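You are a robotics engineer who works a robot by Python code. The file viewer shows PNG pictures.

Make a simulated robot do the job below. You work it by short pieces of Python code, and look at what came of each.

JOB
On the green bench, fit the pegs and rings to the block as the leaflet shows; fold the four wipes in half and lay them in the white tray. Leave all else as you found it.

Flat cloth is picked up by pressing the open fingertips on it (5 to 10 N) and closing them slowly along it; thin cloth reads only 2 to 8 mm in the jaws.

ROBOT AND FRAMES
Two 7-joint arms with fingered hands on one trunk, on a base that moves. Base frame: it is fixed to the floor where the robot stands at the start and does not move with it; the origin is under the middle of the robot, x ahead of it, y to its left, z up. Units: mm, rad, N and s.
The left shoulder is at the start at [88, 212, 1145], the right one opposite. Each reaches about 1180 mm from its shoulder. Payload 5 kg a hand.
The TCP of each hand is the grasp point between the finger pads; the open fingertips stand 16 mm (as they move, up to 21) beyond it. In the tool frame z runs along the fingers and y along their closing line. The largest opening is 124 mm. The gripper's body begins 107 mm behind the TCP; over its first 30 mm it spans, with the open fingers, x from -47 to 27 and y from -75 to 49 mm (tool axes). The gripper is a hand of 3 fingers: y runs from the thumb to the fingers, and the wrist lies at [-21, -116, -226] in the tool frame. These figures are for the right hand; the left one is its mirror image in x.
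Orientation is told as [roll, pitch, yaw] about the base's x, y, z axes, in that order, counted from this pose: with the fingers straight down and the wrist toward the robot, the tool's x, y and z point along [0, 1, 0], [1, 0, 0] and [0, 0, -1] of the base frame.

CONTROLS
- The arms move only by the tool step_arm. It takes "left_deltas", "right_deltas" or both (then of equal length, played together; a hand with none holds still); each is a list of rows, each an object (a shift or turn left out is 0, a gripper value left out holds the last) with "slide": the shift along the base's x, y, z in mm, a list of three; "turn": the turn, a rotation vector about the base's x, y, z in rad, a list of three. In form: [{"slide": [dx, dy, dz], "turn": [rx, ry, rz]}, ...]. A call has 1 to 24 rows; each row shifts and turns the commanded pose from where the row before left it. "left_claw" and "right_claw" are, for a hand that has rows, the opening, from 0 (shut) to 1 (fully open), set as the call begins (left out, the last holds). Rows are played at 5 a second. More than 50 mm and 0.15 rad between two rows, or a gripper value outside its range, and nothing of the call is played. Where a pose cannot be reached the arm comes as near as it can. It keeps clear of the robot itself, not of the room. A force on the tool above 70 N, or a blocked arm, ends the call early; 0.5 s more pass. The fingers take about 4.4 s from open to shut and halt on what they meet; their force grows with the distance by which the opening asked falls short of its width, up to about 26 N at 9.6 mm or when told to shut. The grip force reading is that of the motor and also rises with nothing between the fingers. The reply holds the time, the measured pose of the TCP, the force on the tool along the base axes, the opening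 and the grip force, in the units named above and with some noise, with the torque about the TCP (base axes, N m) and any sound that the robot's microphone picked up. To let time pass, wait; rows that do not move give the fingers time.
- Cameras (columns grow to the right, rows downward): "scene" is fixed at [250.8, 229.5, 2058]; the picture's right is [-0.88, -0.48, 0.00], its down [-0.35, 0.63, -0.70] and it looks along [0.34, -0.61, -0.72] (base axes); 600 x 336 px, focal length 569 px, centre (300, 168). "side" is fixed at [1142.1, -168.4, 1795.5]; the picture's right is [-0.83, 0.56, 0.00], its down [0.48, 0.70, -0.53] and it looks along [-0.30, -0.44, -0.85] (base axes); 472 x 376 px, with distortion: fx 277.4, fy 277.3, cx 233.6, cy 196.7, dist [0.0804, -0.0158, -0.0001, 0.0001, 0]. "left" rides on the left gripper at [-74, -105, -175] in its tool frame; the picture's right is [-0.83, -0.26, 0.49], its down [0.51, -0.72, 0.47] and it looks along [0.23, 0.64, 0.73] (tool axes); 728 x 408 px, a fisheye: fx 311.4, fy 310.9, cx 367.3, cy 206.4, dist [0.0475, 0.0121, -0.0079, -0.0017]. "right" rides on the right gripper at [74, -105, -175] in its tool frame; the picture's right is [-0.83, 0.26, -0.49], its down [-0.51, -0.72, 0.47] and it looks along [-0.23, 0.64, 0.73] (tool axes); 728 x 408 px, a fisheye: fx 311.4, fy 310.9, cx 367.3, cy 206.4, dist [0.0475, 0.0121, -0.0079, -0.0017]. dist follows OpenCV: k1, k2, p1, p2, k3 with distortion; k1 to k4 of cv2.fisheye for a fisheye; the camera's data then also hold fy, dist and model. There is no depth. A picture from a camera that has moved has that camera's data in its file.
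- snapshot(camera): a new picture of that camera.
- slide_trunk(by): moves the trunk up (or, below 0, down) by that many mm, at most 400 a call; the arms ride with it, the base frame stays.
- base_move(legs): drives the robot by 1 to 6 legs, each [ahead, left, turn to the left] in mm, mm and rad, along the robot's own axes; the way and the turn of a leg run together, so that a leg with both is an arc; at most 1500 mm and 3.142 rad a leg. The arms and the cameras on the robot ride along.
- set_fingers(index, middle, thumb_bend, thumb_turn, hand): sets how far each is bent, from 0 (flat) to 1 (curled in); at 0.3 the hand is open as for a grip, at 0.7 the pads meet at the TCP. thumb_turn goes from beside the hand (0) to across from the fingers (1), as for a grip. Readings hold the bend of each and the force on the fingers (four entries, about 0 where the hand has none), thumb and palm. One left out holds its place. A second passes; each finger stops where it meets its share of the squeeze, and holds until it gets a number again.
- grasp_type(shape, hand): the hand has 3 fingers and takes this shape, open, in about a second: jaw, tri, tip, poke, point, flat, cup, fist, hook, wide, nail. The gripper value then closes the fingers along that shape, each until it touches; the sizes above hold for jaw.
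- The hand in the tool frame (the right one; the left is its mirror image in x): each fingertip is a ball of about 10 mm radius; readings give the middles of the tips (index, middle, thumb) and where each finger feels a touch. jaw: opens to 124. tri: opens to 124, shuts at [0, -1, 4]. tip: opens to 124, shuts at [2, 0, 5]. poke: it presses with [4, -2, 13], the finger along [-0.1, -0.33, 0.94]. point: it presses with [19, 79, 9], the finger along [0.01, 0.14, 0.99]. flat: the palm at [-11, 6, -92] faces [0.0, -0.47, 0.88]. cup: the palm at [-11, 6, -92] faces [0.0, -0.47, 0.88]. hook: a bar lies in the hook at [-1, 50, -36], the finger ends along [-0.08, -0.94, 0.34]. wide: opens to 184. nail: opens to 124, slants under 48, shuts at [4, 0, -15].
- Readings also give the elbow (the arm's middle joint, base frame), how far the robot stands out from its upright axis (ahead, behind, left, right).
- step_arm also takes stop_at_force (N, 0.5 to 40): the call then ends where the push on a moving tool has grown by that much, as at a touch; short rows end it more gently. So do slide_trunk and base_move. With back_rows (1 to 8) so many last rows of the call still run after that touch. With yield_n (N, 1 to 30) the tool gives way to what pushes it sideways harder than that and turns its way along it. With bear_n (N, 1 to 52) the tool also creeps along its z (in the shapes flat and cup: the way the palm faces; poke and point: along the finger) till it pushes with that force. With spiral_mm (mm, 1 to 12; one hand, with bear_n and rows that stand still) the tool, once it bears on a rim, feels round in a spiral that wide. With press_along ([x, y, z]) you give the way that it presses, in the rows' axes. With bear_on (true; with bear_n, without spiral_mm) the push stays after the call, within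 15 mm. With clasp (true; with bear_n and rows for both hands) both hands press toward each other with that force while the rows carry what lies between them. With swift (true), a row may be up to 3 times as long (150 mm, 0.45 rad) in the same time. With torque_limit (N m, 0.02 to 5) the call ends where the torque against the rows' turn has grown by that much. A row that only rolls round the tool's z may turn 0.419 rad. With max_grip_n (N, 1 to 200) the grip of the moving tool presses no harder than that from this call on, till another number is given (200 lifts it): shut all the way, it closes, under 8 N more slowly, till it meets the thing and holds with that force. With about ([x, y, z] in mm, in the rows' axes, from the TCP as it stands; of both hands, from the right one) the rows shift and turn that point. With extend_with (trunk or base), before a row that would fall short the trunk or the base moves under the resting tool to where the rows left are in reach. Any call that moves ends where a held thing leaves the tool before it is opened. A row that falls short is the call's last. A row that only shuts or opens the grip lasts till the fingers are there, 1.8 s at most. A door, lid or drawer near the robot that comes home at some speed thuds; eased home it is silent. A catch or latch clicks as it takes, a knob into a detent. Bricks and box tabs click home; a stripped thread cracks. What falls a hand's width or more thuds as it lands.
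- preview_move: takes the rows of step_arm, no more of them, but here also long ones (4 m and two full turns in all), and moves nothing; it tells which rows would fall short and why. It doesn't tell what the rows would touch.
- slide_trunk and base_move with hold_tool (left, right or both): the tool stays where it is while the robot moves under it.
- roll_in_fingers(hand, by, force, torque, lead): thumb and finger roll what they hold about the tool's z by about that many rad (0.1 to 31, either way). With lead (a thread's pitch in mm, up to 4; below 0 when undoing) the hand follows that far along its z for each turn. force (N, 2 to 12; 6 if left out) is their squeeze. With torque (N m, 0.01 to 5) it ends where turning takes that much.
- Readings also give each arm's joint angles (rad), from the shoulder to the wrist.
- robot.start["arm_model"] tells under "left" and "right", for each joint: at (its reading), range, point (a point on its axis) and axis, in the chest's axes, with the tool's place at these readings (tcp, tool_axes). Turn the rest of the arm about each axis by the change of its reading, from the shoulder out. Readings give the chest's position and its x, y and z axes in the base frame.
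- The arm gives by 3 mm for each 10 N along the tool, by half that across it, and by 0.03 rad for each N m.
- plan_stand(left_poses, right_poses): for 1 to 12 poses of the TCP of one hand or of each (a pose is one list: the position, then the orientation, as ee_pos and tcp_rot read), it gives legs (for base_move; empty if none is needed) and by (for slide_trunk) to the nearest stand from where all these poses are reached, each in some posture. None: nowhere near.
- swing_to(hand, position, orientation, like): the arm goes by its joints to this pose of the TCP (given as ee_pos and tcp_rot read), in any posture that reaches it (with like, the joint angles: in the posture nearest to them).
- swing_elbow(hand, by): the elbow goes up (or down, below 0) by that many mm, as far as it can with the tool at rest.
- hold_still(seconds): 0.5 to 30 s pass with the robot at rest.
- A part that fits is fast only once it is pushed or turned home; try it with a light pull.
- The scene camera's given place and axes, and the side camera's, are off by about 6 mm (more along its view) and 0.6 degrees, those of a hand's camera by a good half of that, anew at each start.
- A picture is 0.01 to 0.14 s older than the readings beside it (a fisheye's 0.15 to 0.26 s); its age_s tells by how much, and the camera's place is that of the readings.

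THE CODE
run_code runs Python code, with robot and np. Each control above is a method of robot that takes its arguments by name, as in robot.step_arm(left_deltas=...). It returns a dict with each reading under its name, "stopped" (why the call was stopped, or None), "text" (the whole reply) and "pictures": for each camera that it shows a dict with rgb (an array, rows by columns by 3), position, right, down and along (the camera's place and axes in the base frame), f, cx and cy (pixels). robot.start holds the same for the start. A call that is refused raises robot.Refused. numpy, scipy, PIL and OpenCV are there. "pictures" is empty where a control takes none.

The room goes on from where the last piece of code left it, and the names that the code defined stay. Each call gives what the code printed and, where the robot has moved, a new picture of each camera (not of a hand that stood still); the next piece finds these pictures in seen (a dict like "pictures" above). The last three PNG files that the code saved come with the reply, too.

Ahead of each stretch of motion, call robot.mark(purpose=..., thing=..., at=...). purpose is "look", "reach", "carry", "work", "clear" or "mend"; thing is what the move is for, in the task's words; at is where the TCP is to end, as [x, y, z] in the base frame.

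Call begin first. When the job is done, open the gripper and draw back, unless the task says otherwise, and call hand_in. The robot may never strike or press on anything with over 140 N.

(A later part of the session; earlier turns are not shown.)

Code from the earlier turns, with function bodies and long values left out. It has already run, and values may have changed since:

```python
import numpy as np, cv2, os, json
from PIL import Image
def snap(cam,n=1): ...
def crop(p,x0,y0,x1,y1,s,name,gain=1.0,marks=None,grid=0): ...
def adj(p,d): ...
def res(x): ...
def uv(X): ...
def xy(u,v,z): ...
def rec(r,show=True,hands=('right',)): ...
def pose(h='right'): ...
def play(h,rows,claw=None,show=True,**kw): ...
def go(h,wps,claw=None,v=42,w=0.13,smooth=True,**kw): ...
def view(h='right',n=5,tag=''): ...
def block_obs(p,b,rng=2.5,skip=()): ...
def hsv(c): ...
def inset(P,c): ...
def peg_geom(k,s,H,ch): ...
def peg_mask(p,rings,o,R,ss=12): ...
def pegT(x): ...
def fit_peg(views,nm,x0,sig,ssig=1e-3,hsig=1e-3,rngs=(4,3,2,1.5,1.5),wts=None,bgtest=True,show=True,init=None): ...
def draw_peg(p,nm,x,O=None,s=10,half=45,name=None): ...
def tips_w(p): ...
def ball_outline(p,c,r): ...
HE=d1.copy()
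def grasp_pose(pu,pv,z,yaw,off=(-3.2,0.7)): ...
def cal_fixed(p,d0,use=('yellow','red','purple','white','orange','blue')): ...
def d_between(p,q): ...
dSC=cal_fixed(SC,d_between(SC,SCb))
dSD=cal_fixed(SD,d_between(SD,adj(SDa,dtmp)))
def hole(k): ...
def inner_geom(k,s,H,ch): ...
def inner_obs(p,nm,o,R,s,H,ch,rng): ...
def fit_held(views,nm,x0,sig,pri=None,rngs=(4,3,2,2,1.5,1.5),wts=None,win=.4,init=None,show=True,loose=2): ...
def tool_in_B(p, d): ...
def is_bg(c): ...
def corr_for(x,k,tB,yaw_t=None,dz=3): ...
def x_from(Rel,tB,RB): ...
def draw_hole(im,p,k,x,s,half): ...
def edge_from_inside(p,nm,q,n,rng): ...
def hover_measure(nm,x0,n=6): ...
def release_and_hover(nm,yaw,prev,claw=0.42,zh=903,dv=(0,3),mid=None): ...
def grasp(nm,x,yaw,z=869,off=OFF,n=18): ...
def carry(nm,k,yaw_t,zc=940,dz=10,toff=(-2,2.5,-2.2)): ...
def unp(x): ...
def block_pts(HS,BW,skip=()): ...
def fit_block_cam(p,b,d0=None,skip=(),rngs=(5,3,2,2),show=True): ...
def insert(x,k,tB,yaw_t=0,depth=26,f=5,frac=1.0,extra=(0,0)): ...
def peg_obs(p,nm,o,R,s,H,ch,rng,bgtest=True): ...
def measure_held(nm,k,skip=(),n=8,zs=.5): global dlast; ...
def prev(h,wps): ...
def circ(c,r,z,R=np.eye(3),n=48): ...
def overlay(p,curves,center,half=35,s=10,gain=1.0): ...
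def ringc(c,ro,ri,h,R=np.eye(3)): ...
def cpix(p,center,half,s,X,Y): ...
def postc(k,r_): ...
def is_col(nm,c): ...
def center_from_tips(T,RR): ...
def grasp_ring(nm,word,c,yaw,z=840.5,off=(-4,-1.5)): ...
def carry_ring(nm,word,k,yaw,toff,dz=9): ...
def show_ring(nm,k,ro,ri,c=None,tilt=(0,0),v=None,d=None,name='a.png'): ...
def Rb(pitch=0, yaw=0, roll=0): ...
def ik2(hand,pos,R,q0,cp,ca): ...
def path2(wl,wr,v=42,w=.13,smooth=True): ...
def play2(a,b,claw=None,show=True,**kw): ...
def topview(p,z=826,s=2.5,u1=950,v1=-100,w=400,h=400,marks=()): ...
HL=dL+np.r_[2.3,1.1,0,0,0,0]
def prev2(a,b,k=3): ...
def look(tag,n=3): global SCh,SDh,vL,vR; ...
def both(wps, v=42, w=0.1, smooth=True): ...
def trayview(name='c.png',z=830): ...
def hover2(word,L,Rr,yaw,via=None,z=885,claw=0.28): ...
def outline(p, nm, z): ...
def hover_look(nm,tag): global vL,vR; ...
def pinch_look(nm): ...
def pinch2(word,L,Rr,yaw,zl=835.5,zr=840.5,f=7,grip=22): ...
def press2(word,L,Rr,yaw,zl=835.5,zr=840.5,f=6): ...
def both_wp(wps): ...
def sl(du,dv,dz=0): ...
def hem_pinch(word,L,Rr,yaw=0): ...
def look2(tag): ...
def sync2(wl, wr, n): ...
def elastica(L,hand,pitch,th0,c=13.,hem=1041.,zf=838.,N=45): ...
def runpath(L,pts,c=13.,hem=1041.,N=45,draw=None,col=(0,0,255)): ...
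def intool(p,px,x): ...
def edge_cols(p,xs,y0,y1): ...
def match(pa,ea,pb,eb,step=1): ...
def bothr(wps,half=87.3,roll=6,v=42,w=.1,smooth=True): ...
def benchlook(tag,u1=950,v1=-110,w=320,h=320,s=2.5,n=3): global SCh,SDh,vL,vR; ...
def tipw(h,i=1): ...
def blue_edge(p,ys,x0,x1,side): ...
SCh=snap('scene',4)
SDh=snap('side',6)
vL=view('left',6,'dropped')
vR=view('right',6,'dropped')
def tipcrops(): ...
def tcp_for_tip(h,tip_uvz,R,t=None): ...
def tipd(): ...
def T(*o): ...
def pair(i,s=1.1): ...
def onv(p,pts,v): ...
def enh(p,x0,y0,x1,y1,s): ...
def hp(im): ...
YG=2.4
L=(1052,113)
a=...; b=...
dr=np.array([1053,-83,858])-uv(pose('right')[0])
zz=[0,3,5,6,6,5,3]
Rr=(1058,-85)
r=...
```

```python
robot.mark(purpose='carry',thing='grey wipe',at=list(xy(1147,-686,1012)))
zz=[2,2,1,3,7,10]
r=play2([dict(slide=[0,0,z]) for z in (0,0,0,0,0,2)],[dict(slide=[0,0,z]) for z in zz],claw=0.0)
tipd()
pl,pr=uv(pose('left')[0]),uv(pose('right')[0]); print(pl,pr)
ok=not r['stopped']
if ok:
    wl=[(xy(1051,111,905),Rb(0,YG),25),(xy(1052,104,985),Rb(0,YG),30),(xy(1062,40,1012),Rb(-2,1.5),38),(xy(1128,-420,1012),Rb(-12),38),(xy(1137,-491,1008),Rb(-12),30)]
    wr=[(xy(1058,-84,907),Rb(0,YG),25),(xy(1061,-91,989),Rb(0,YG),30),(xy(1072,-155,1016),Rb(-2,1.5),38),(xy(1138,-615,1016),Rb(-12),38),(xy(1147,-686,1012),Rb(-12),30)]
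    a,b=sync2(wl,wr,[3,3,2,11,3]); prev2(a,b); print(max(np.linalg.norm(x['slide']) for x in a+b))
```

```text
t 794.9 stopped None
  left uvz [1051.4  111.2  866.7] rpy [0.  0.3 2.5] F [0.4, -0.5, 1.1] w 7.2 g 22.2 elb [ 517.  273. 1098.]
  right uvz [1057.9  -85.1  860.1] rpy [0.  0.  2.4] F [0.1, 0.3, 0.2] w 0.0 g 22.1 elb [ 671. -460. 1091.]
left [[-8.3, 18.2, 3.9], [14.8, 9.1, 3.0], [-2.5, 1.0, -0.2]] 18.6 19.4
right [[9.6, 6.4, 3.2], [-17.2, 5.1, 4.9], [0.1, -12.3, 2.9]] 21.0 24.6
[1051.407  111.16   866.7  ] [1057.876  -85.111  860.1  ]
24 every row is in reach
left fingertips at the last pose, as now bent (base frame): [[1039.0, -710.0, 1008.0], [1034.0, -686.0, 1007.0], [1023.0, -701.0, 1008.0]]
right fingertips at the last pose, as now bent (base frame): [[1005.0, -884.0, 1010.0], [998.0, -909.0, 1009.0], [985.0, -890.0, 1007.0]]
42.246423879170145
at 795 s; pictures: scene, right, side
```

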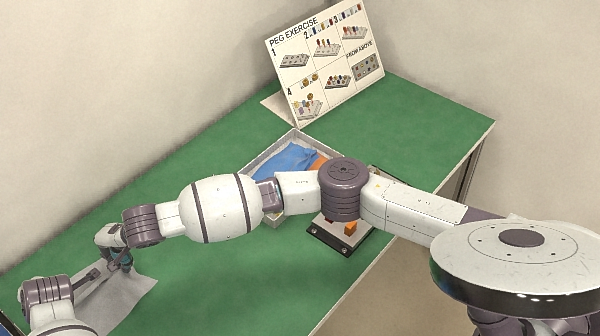

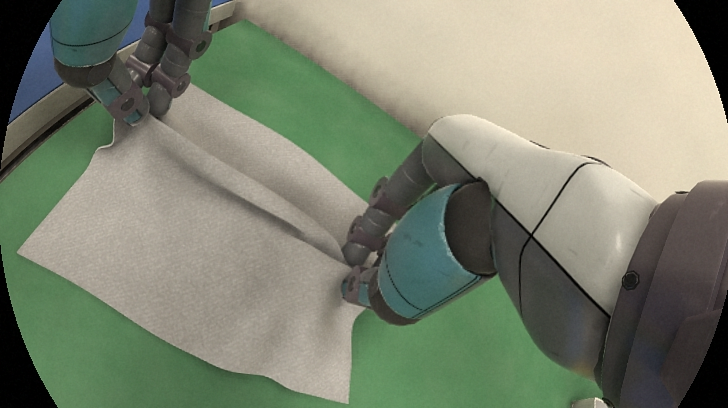

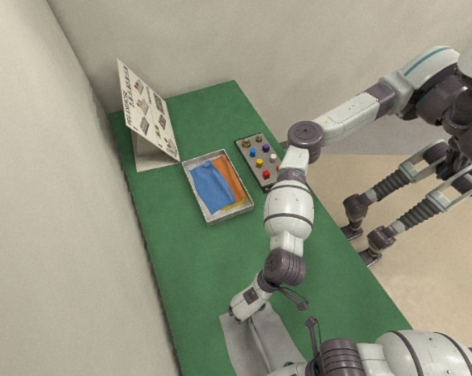

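```python
r=play2(a,b)
tipd()
look('hang g',4)
SD8=snap('side',8)
Image.fromarray(np.hstack([crop(SCh,190,70,320,200,6.5,None),crop(SD8,140,135,215,230,8.9,None,gain=1.3,grid=10)[:845]])).save('a.png')
Image.fromarray(np.hstack([crop(vL,340,90,680,400,2.6,None,grid=20,gain=1.2),crop(vR,40,90,390,400,2.6,None,grid=20,gain=1.2)])).save('b.png')
```

```text
t 800.1 stopped None
  left uvz [1136.9 -491.4 1007.9] rpy [  0.2 -11.9  -0.4] F [-0.1, -0.2, 1.6] w 7.2 g 21.5 elb [ 671. -152. 1165.]
  right uvz [1147.3 -685.3 1012. ] rpy [  0.  -12.1   0.1] F [0.2, 0.5, -0.2] w 0.0 g 21.5 elb [ 563. -814. 1136.]
left [[-8.3, 18.2, 3.9], [14.8, 9.1, 3.0], [-2.5, 1.0, -0.2]] 18.6 19.4
right [[9.6, 6.4, 3.2], [-15.0, 4.9, 5.2], [0.1, -12.3, 2.9]] 21.0 23.0
at 801 s; pictures: scene, right, left, side, a.png, b.png
```

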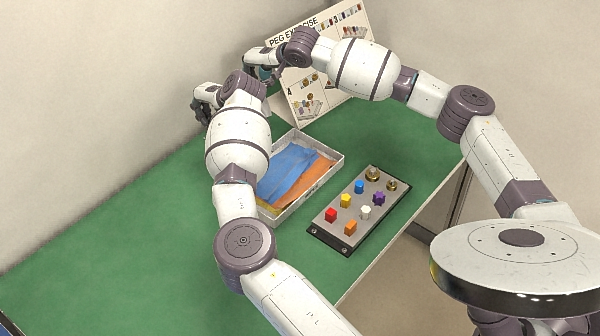

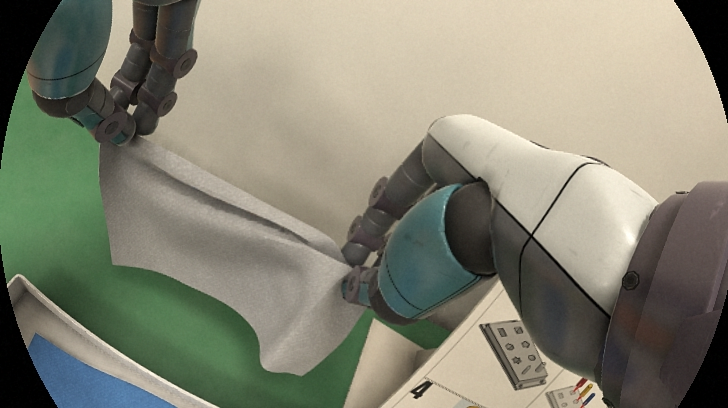

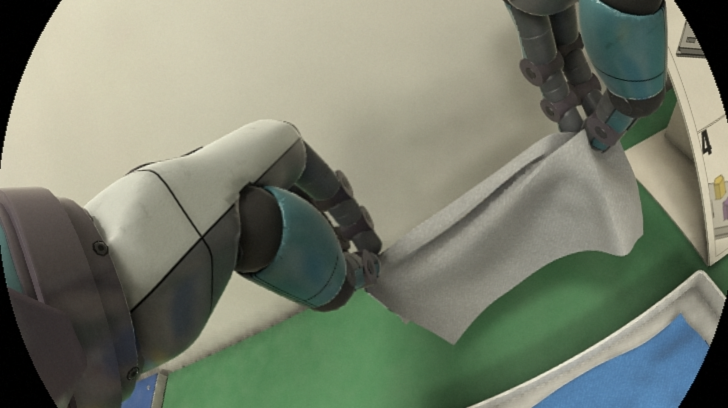

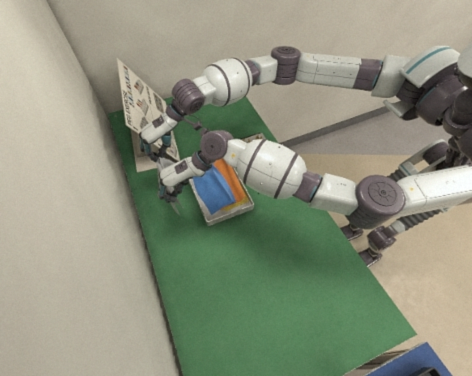

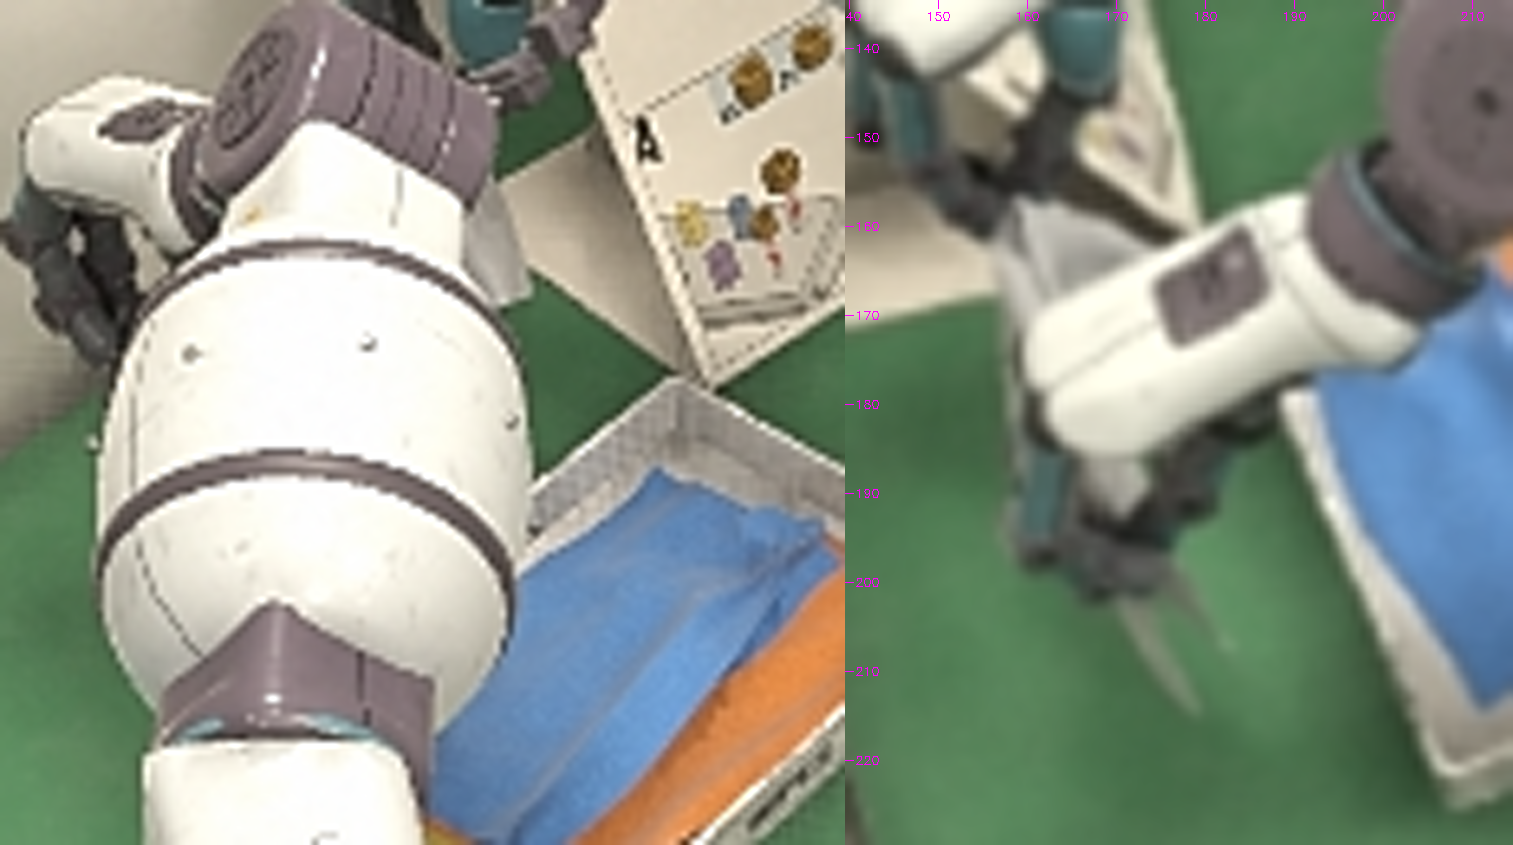

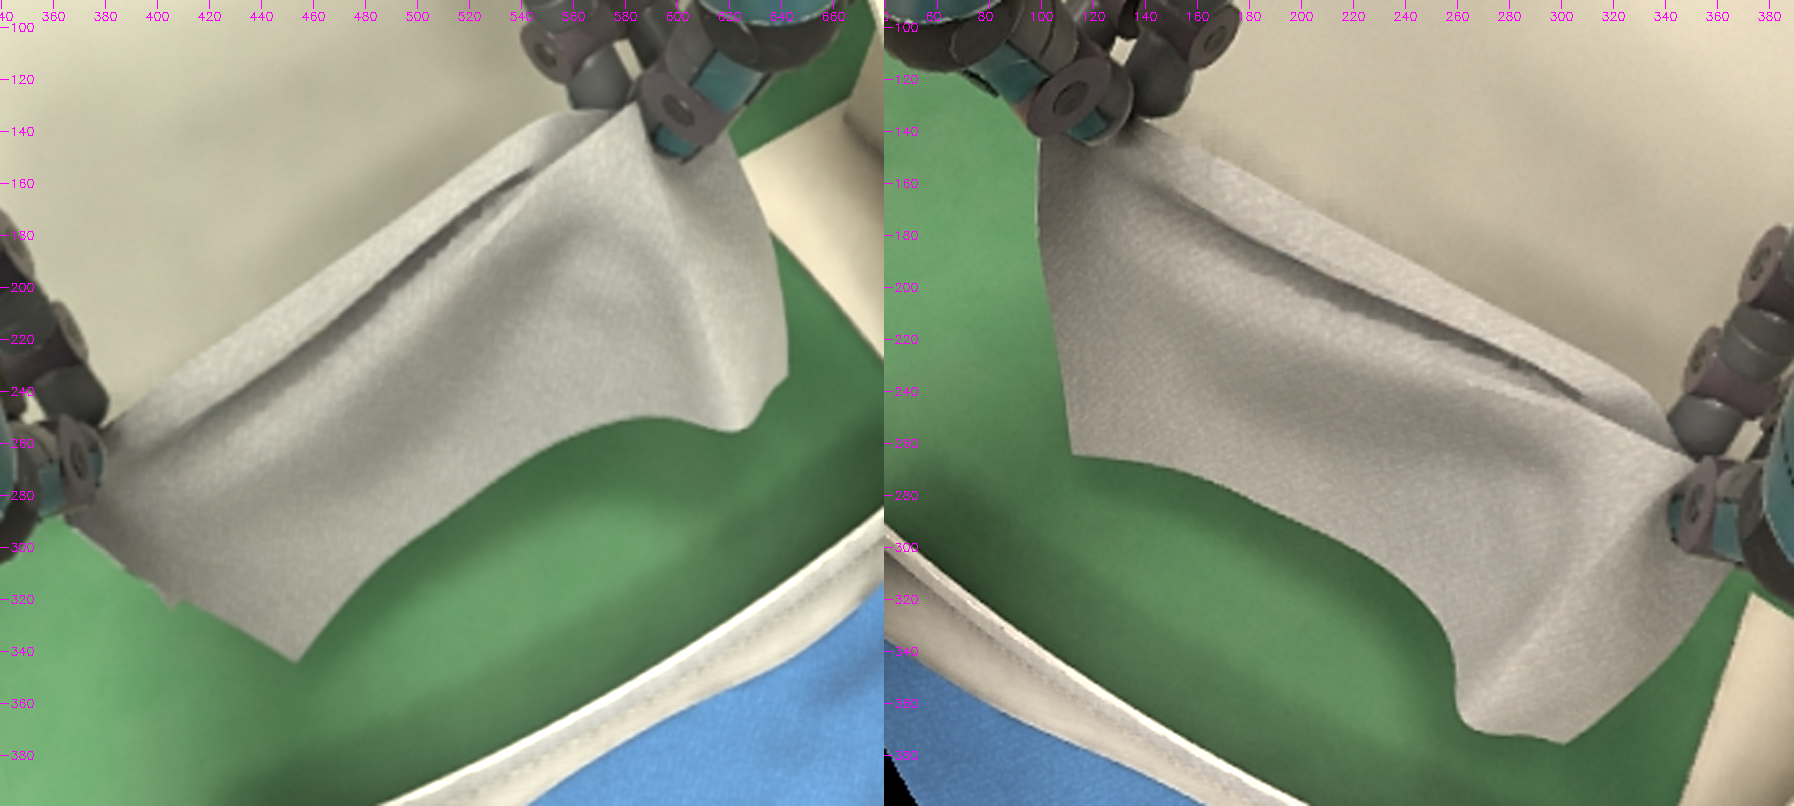

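```python
aL,aR,aS,aD=adj(vL,HL),adj(vR,HE),adj(SCh,dSC),adj(SD8,dSD)
print('near-left',T((aL,(453,344)),(aR,(112,264))),T((aL,(453,344)),(aD,(183,208))))
print('far-left',T((aL,(405,323)),(aD,(179.5,215))))
print('near-right',T((aL,(642,234)),(aR,(301,376))),T((aL,(642,234)),(aS,(271.5,115))))
print('godet',T((aL,(622,255)),(aR,(264,369))))
print('hem mid',T((aL,(545,262)),(aR,(205,295))))
```

```text
near-left (array([1121., -500.,  864.]), [1.0, 1.0]) (array([1119., -506.,  879.]), [5.6, 5.6])
far-left (array([1145., -472.,  902.]), [0.4, 0.4])
near-right (array([1101., -698.,  902.]), [0.5, 0.5]) (array([1088., -680.,  936.]), [0.9, 0.9])
godet (array([1087., -661.,  925.]), [0.8, 0.8])
hem mid (array([1099., -601.,  965.]), [1.1, 1.1])
at 801 s; pictures: none, as the robot has not moved
```

```python
HOFF=np.array([-5,97.3,-2.])
robot.mark(purpose='carry',thing='grey wipe',at=list(xy(990,-686,890)))
a,b=both([(1156,-589,978,-14,20),(1138,-589,942,-17,16),(1102,-589,922,-20,14),(1058,-589,909,-20,14),(1020,-589,899,-20,13),(985,-589,888,-18,11)])
prev2(a,b)
r=play2(a,b)
tipd()
look2('lay g1')
Image.fromarray(crop(SDh,165,135,255,235,10,None,gain=1.3,grid=10)).save('c.png')
```

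```text
19 every row is in reach
left fingertips at the last pose, as now bent (base frame): [[885.0, -681.0, 888.0], [880.0, -657.0, 886.0], [869.0, -672.0, 887.0]]
right fingertips at the last pose, as now bent (base frame): [[850.0, -855.0, 888.0], [844.0, -880.0, 887.0], [830.0, -861.0, 883.0]]
t 804.8 stopped None
  left uvz [ 980.  -491.7  886.6] rpy [ -0.2 -18.2   0.2] F [-0.4, -0.6, 1.7] w 7.2 g 22.2 elb [ 673.  -47. 1096.]
  right uvz [ 990.  -687.4  889.7] rpy [  0.  -17.9  -0.1] F [0.1, 0.4, -0.2] w 0.0 g 21.7 elb [ 423. -922. 1083.]
left [[-8.3, 18.2, 3.9], [14.8, 9.1, 3.0], [-2.5, 1.0, -0.2]] 18.6 19.4
right [[9.6, 6.4, 3.2], [-15.0, 4.9, 5.2], [0.1, -12.3, 2.9]] 21.0 23.0
at 805 s; pictures: scene, right, left, side, b.png, a.png, c.png
```

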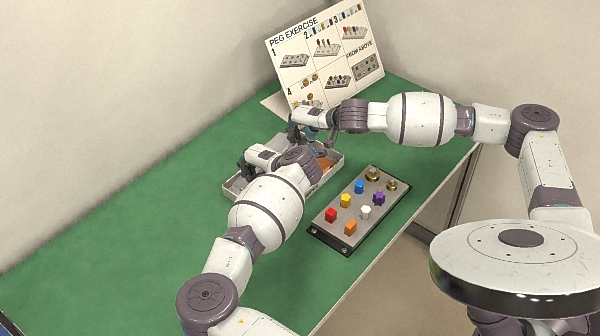

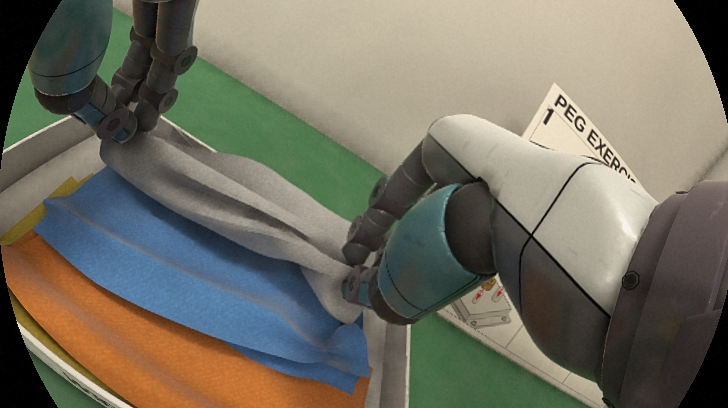

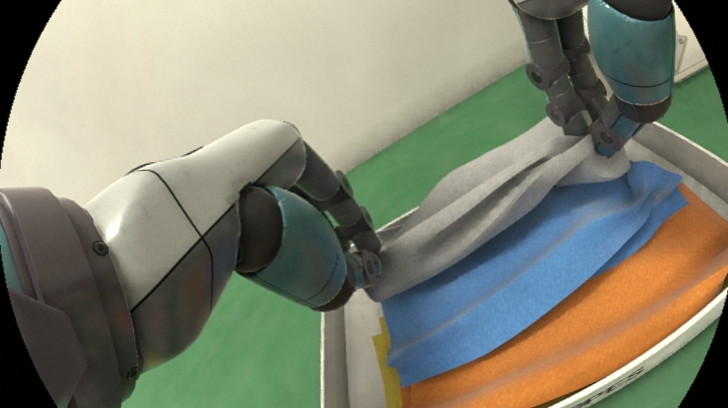

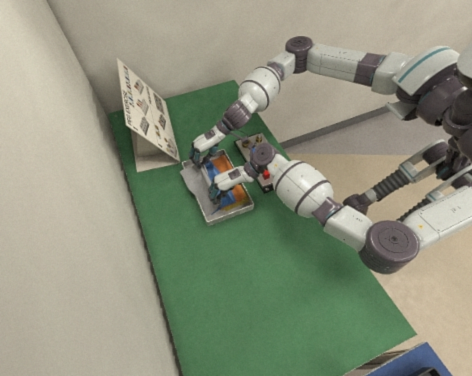

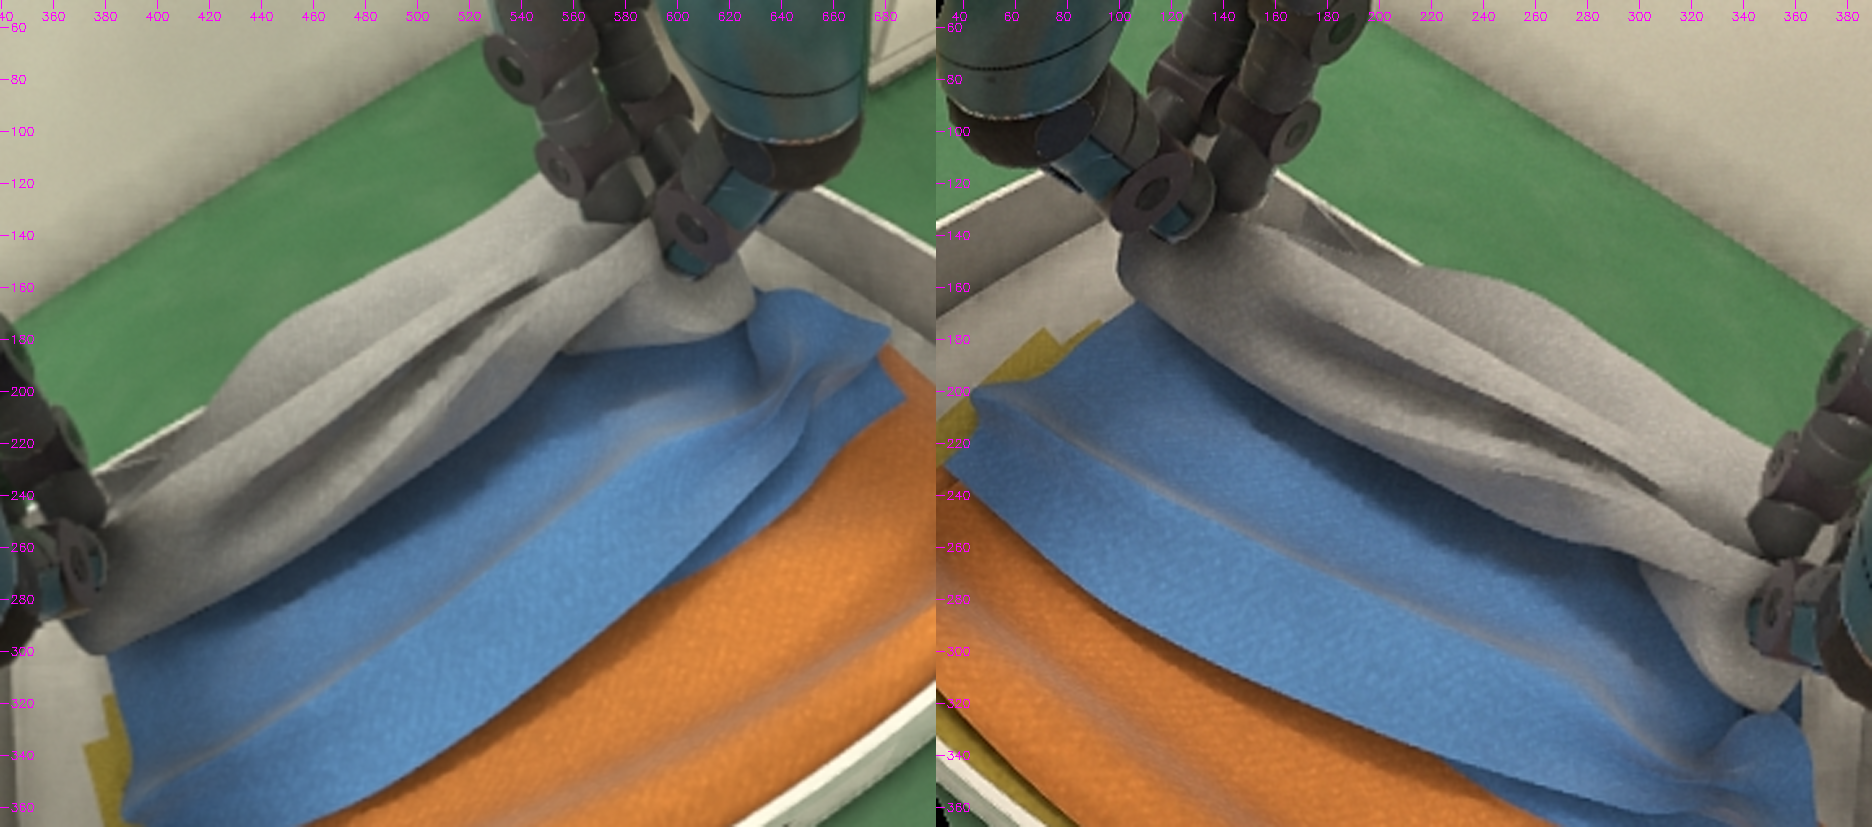

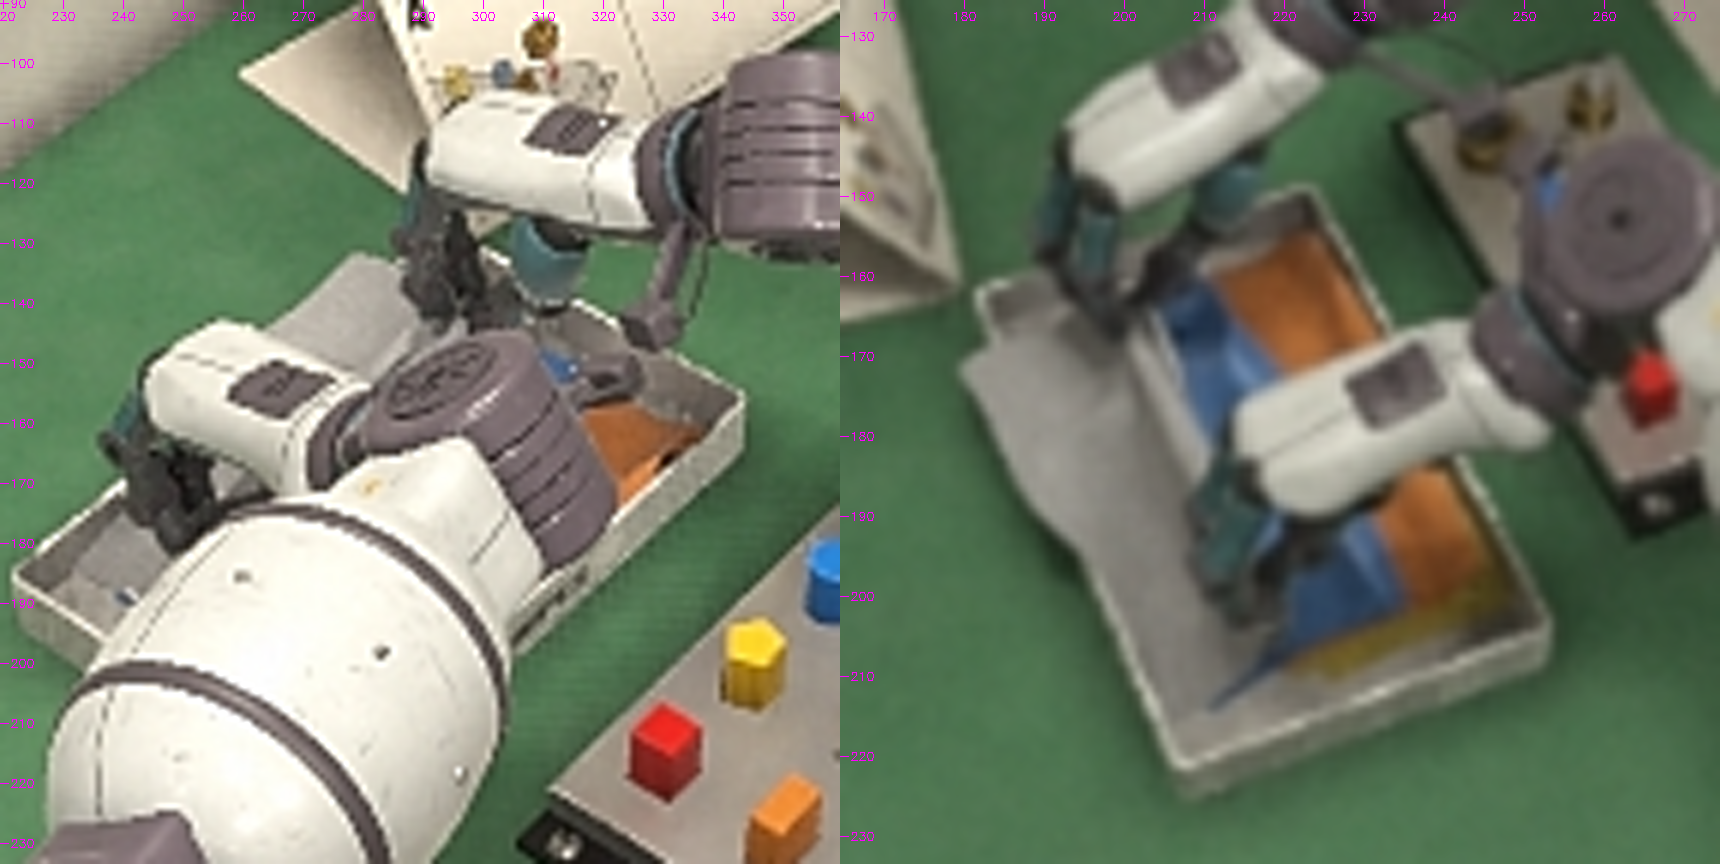

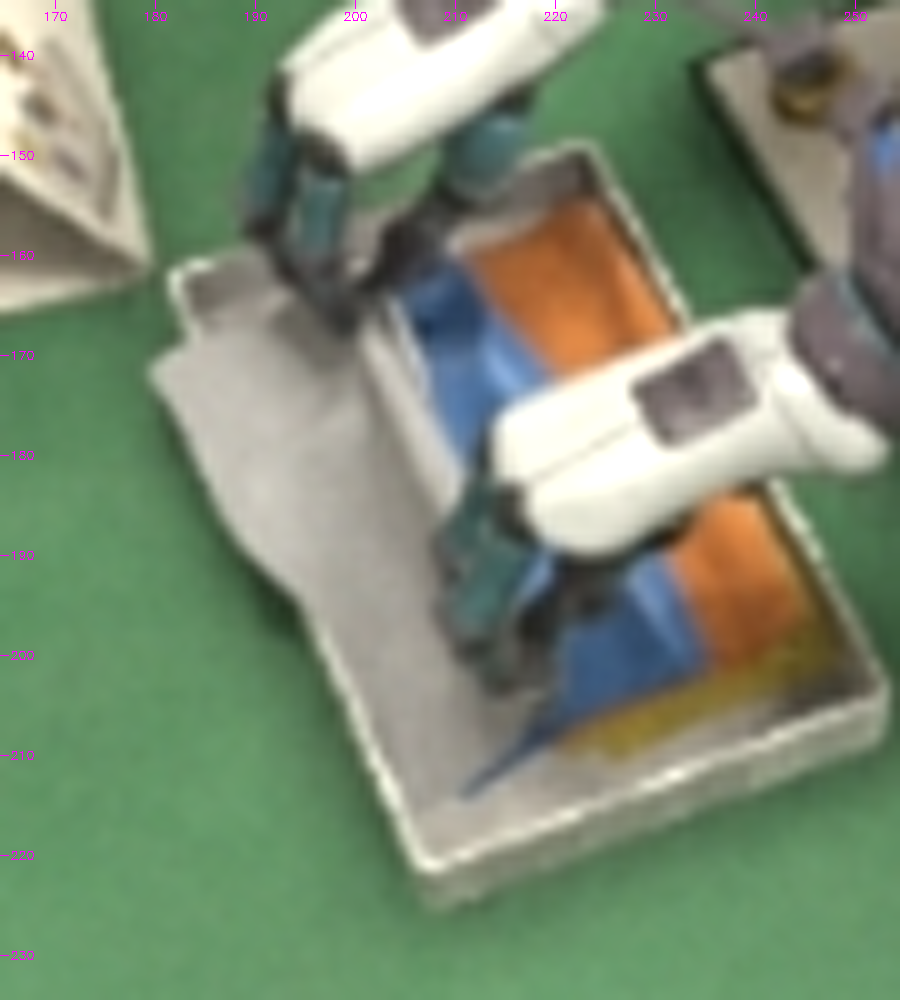

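```python
robot.mark(purpose='carry',thing='grey wipe',at=list(xy(955,-686,883)))
a,b=both([(950,-589,881,-15,7)])
r=play2(a,b)
tipd()
look2('lay g2')
Image.fromarray(crop(SDh,165,135,255,235,10,None,gain=1.3,grid=10)).save('c.png')
```

```text
t 807.1 stopped None
  left uvz [ 944.9 -491.9  878.5] rpy [  0.  -14.9   0.2] F [-0.5, -0.5, 1.5] w 7.2 g 21.8 elb [ 672.  -41. 1092.]
  right uvz [ 954.5 -685.7  883.4] rpy [ -0.2 -15.2  -0.1] F [0.6, 0.1, -0.1] w 0.0 g 22.3 elb [ 404. -933. 1086.]
left [[-8.3, 18.2, 3.9], [14.8, 9.1, 3.0], [-2.5, 1.0, -0.2]] 18.6 19.4
right [[9.6, 6.4, 3.2], [-15.0, 4.9, 5.2], [0.1, -12.3, 2.9]] 21.0 23.0
at 807 s; pictures: scene, right, left, side, b.png, a.png, c.png
```

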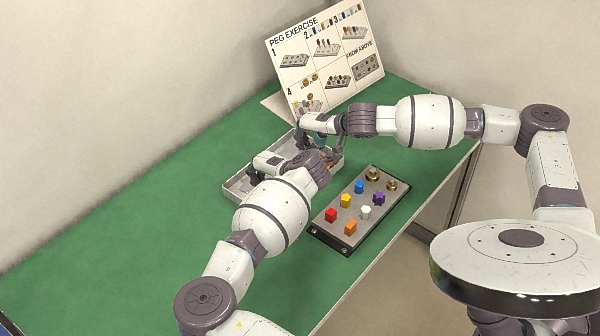

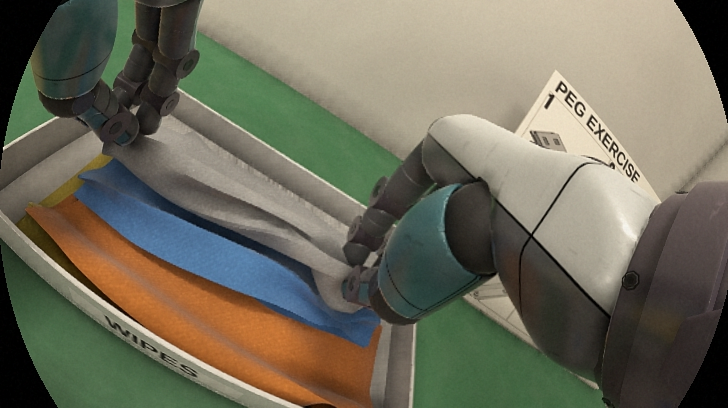

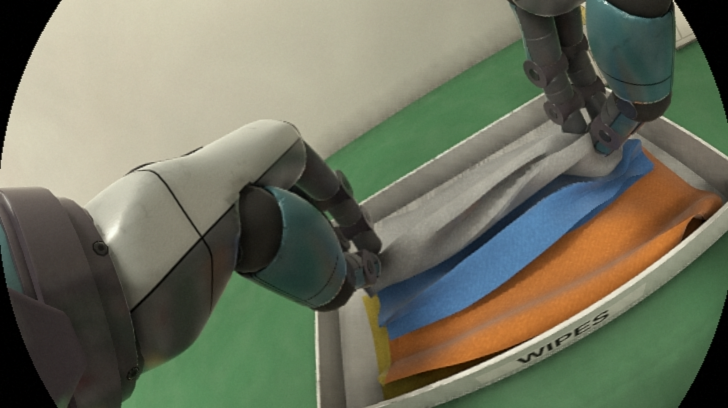

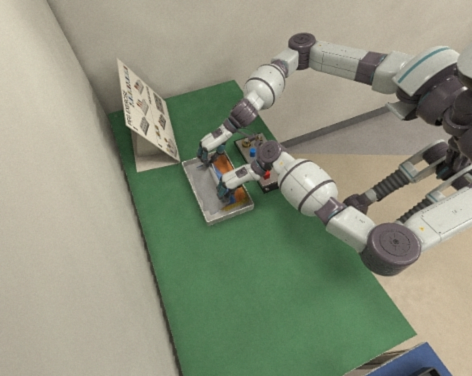

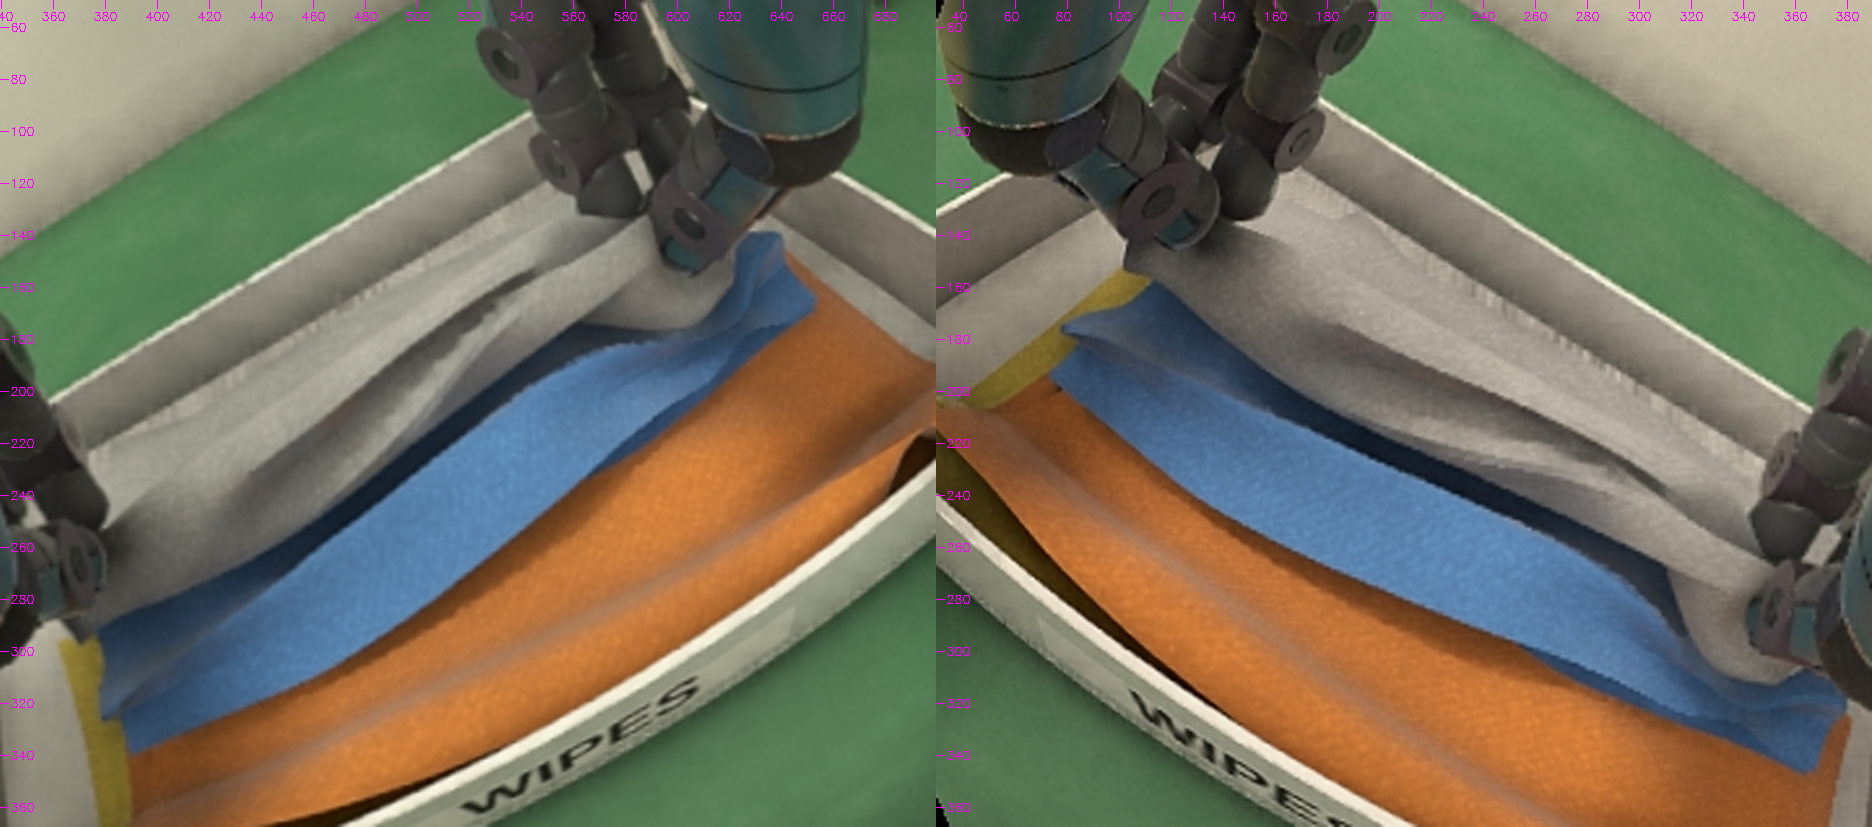

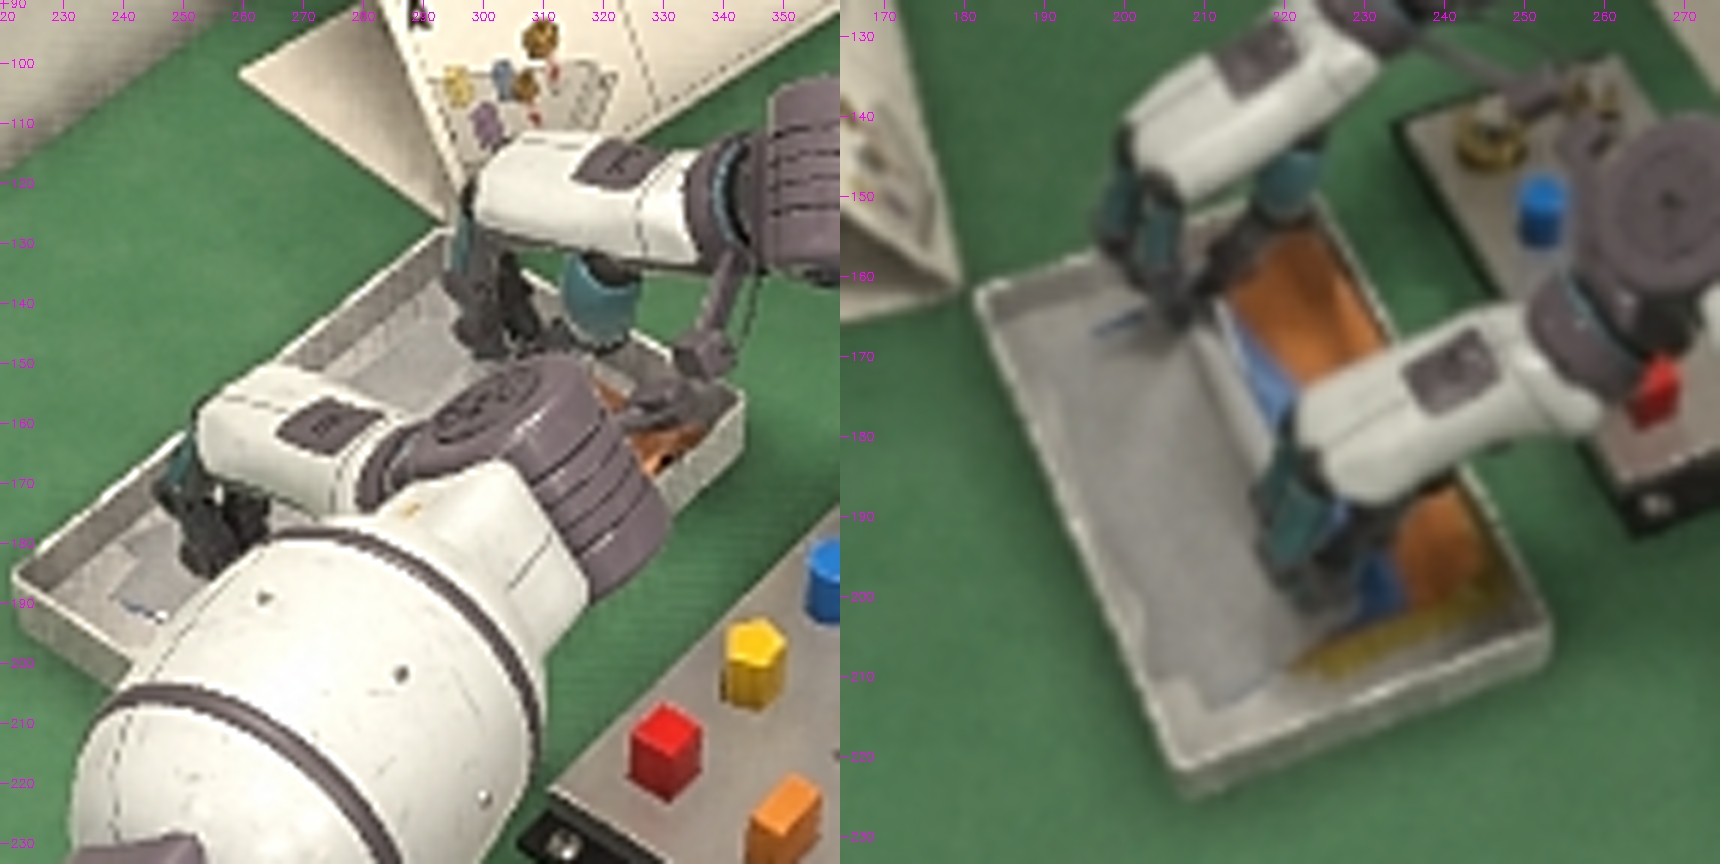

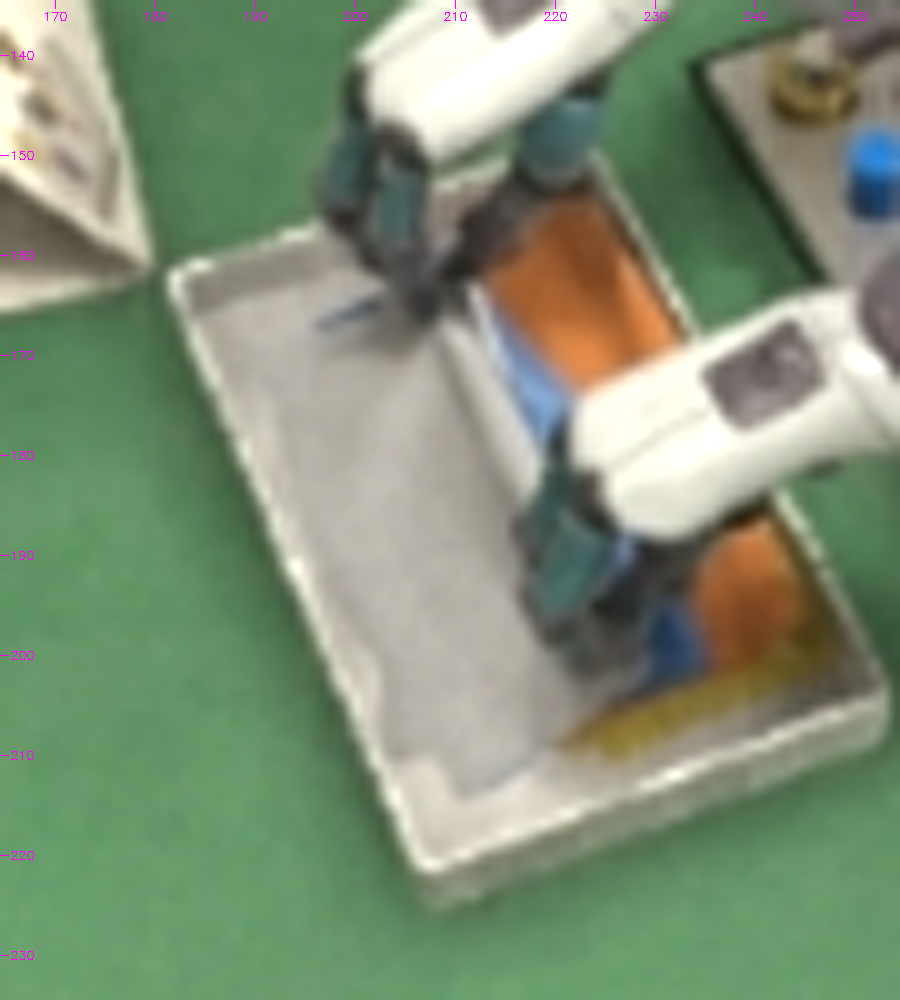

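```python
SD8=snap('side',12); SC8=snap('scene',12); vL2=view('left',6,'g2b'); vR2=view('right',6,'g2b')
def hp2(im,k=2.0,s1=2,s2=25):
    im=im.astype(np.float32); g=cv2.GaussianBlur(im,(0,0),s1); g2=cv2.GaussianBlur(im,(0,0),s2); return np.clip(g+(g-g2)*k,0,255).astype(np.uint8)
k=dict(u1=1080,v1=-410,w=360,h=200,s=2.3)
Image.fromarray(np.vstack([np.hstack([hp2(topview(adj(vL2,HL),z=829,**k)),hp2(topview(adj(vR2,HE),z=832,**k))]),np.hstack([hp2(topview(adj(SC8,dSC),z=833,**k)),hp2(topview(adj(SD8,dSD),z=833,**k))])])).save('a.png')
Image.fromarray(np.hstack([hp2(crop(SC8,222,160,272,205,16,None),1.5,4,60),hp2(crop(SC8,262,122,312,167,16,None),1.5,4,60)])).save('b.png')
```

```text
at 807 s; pictures: a.png, b.png
```

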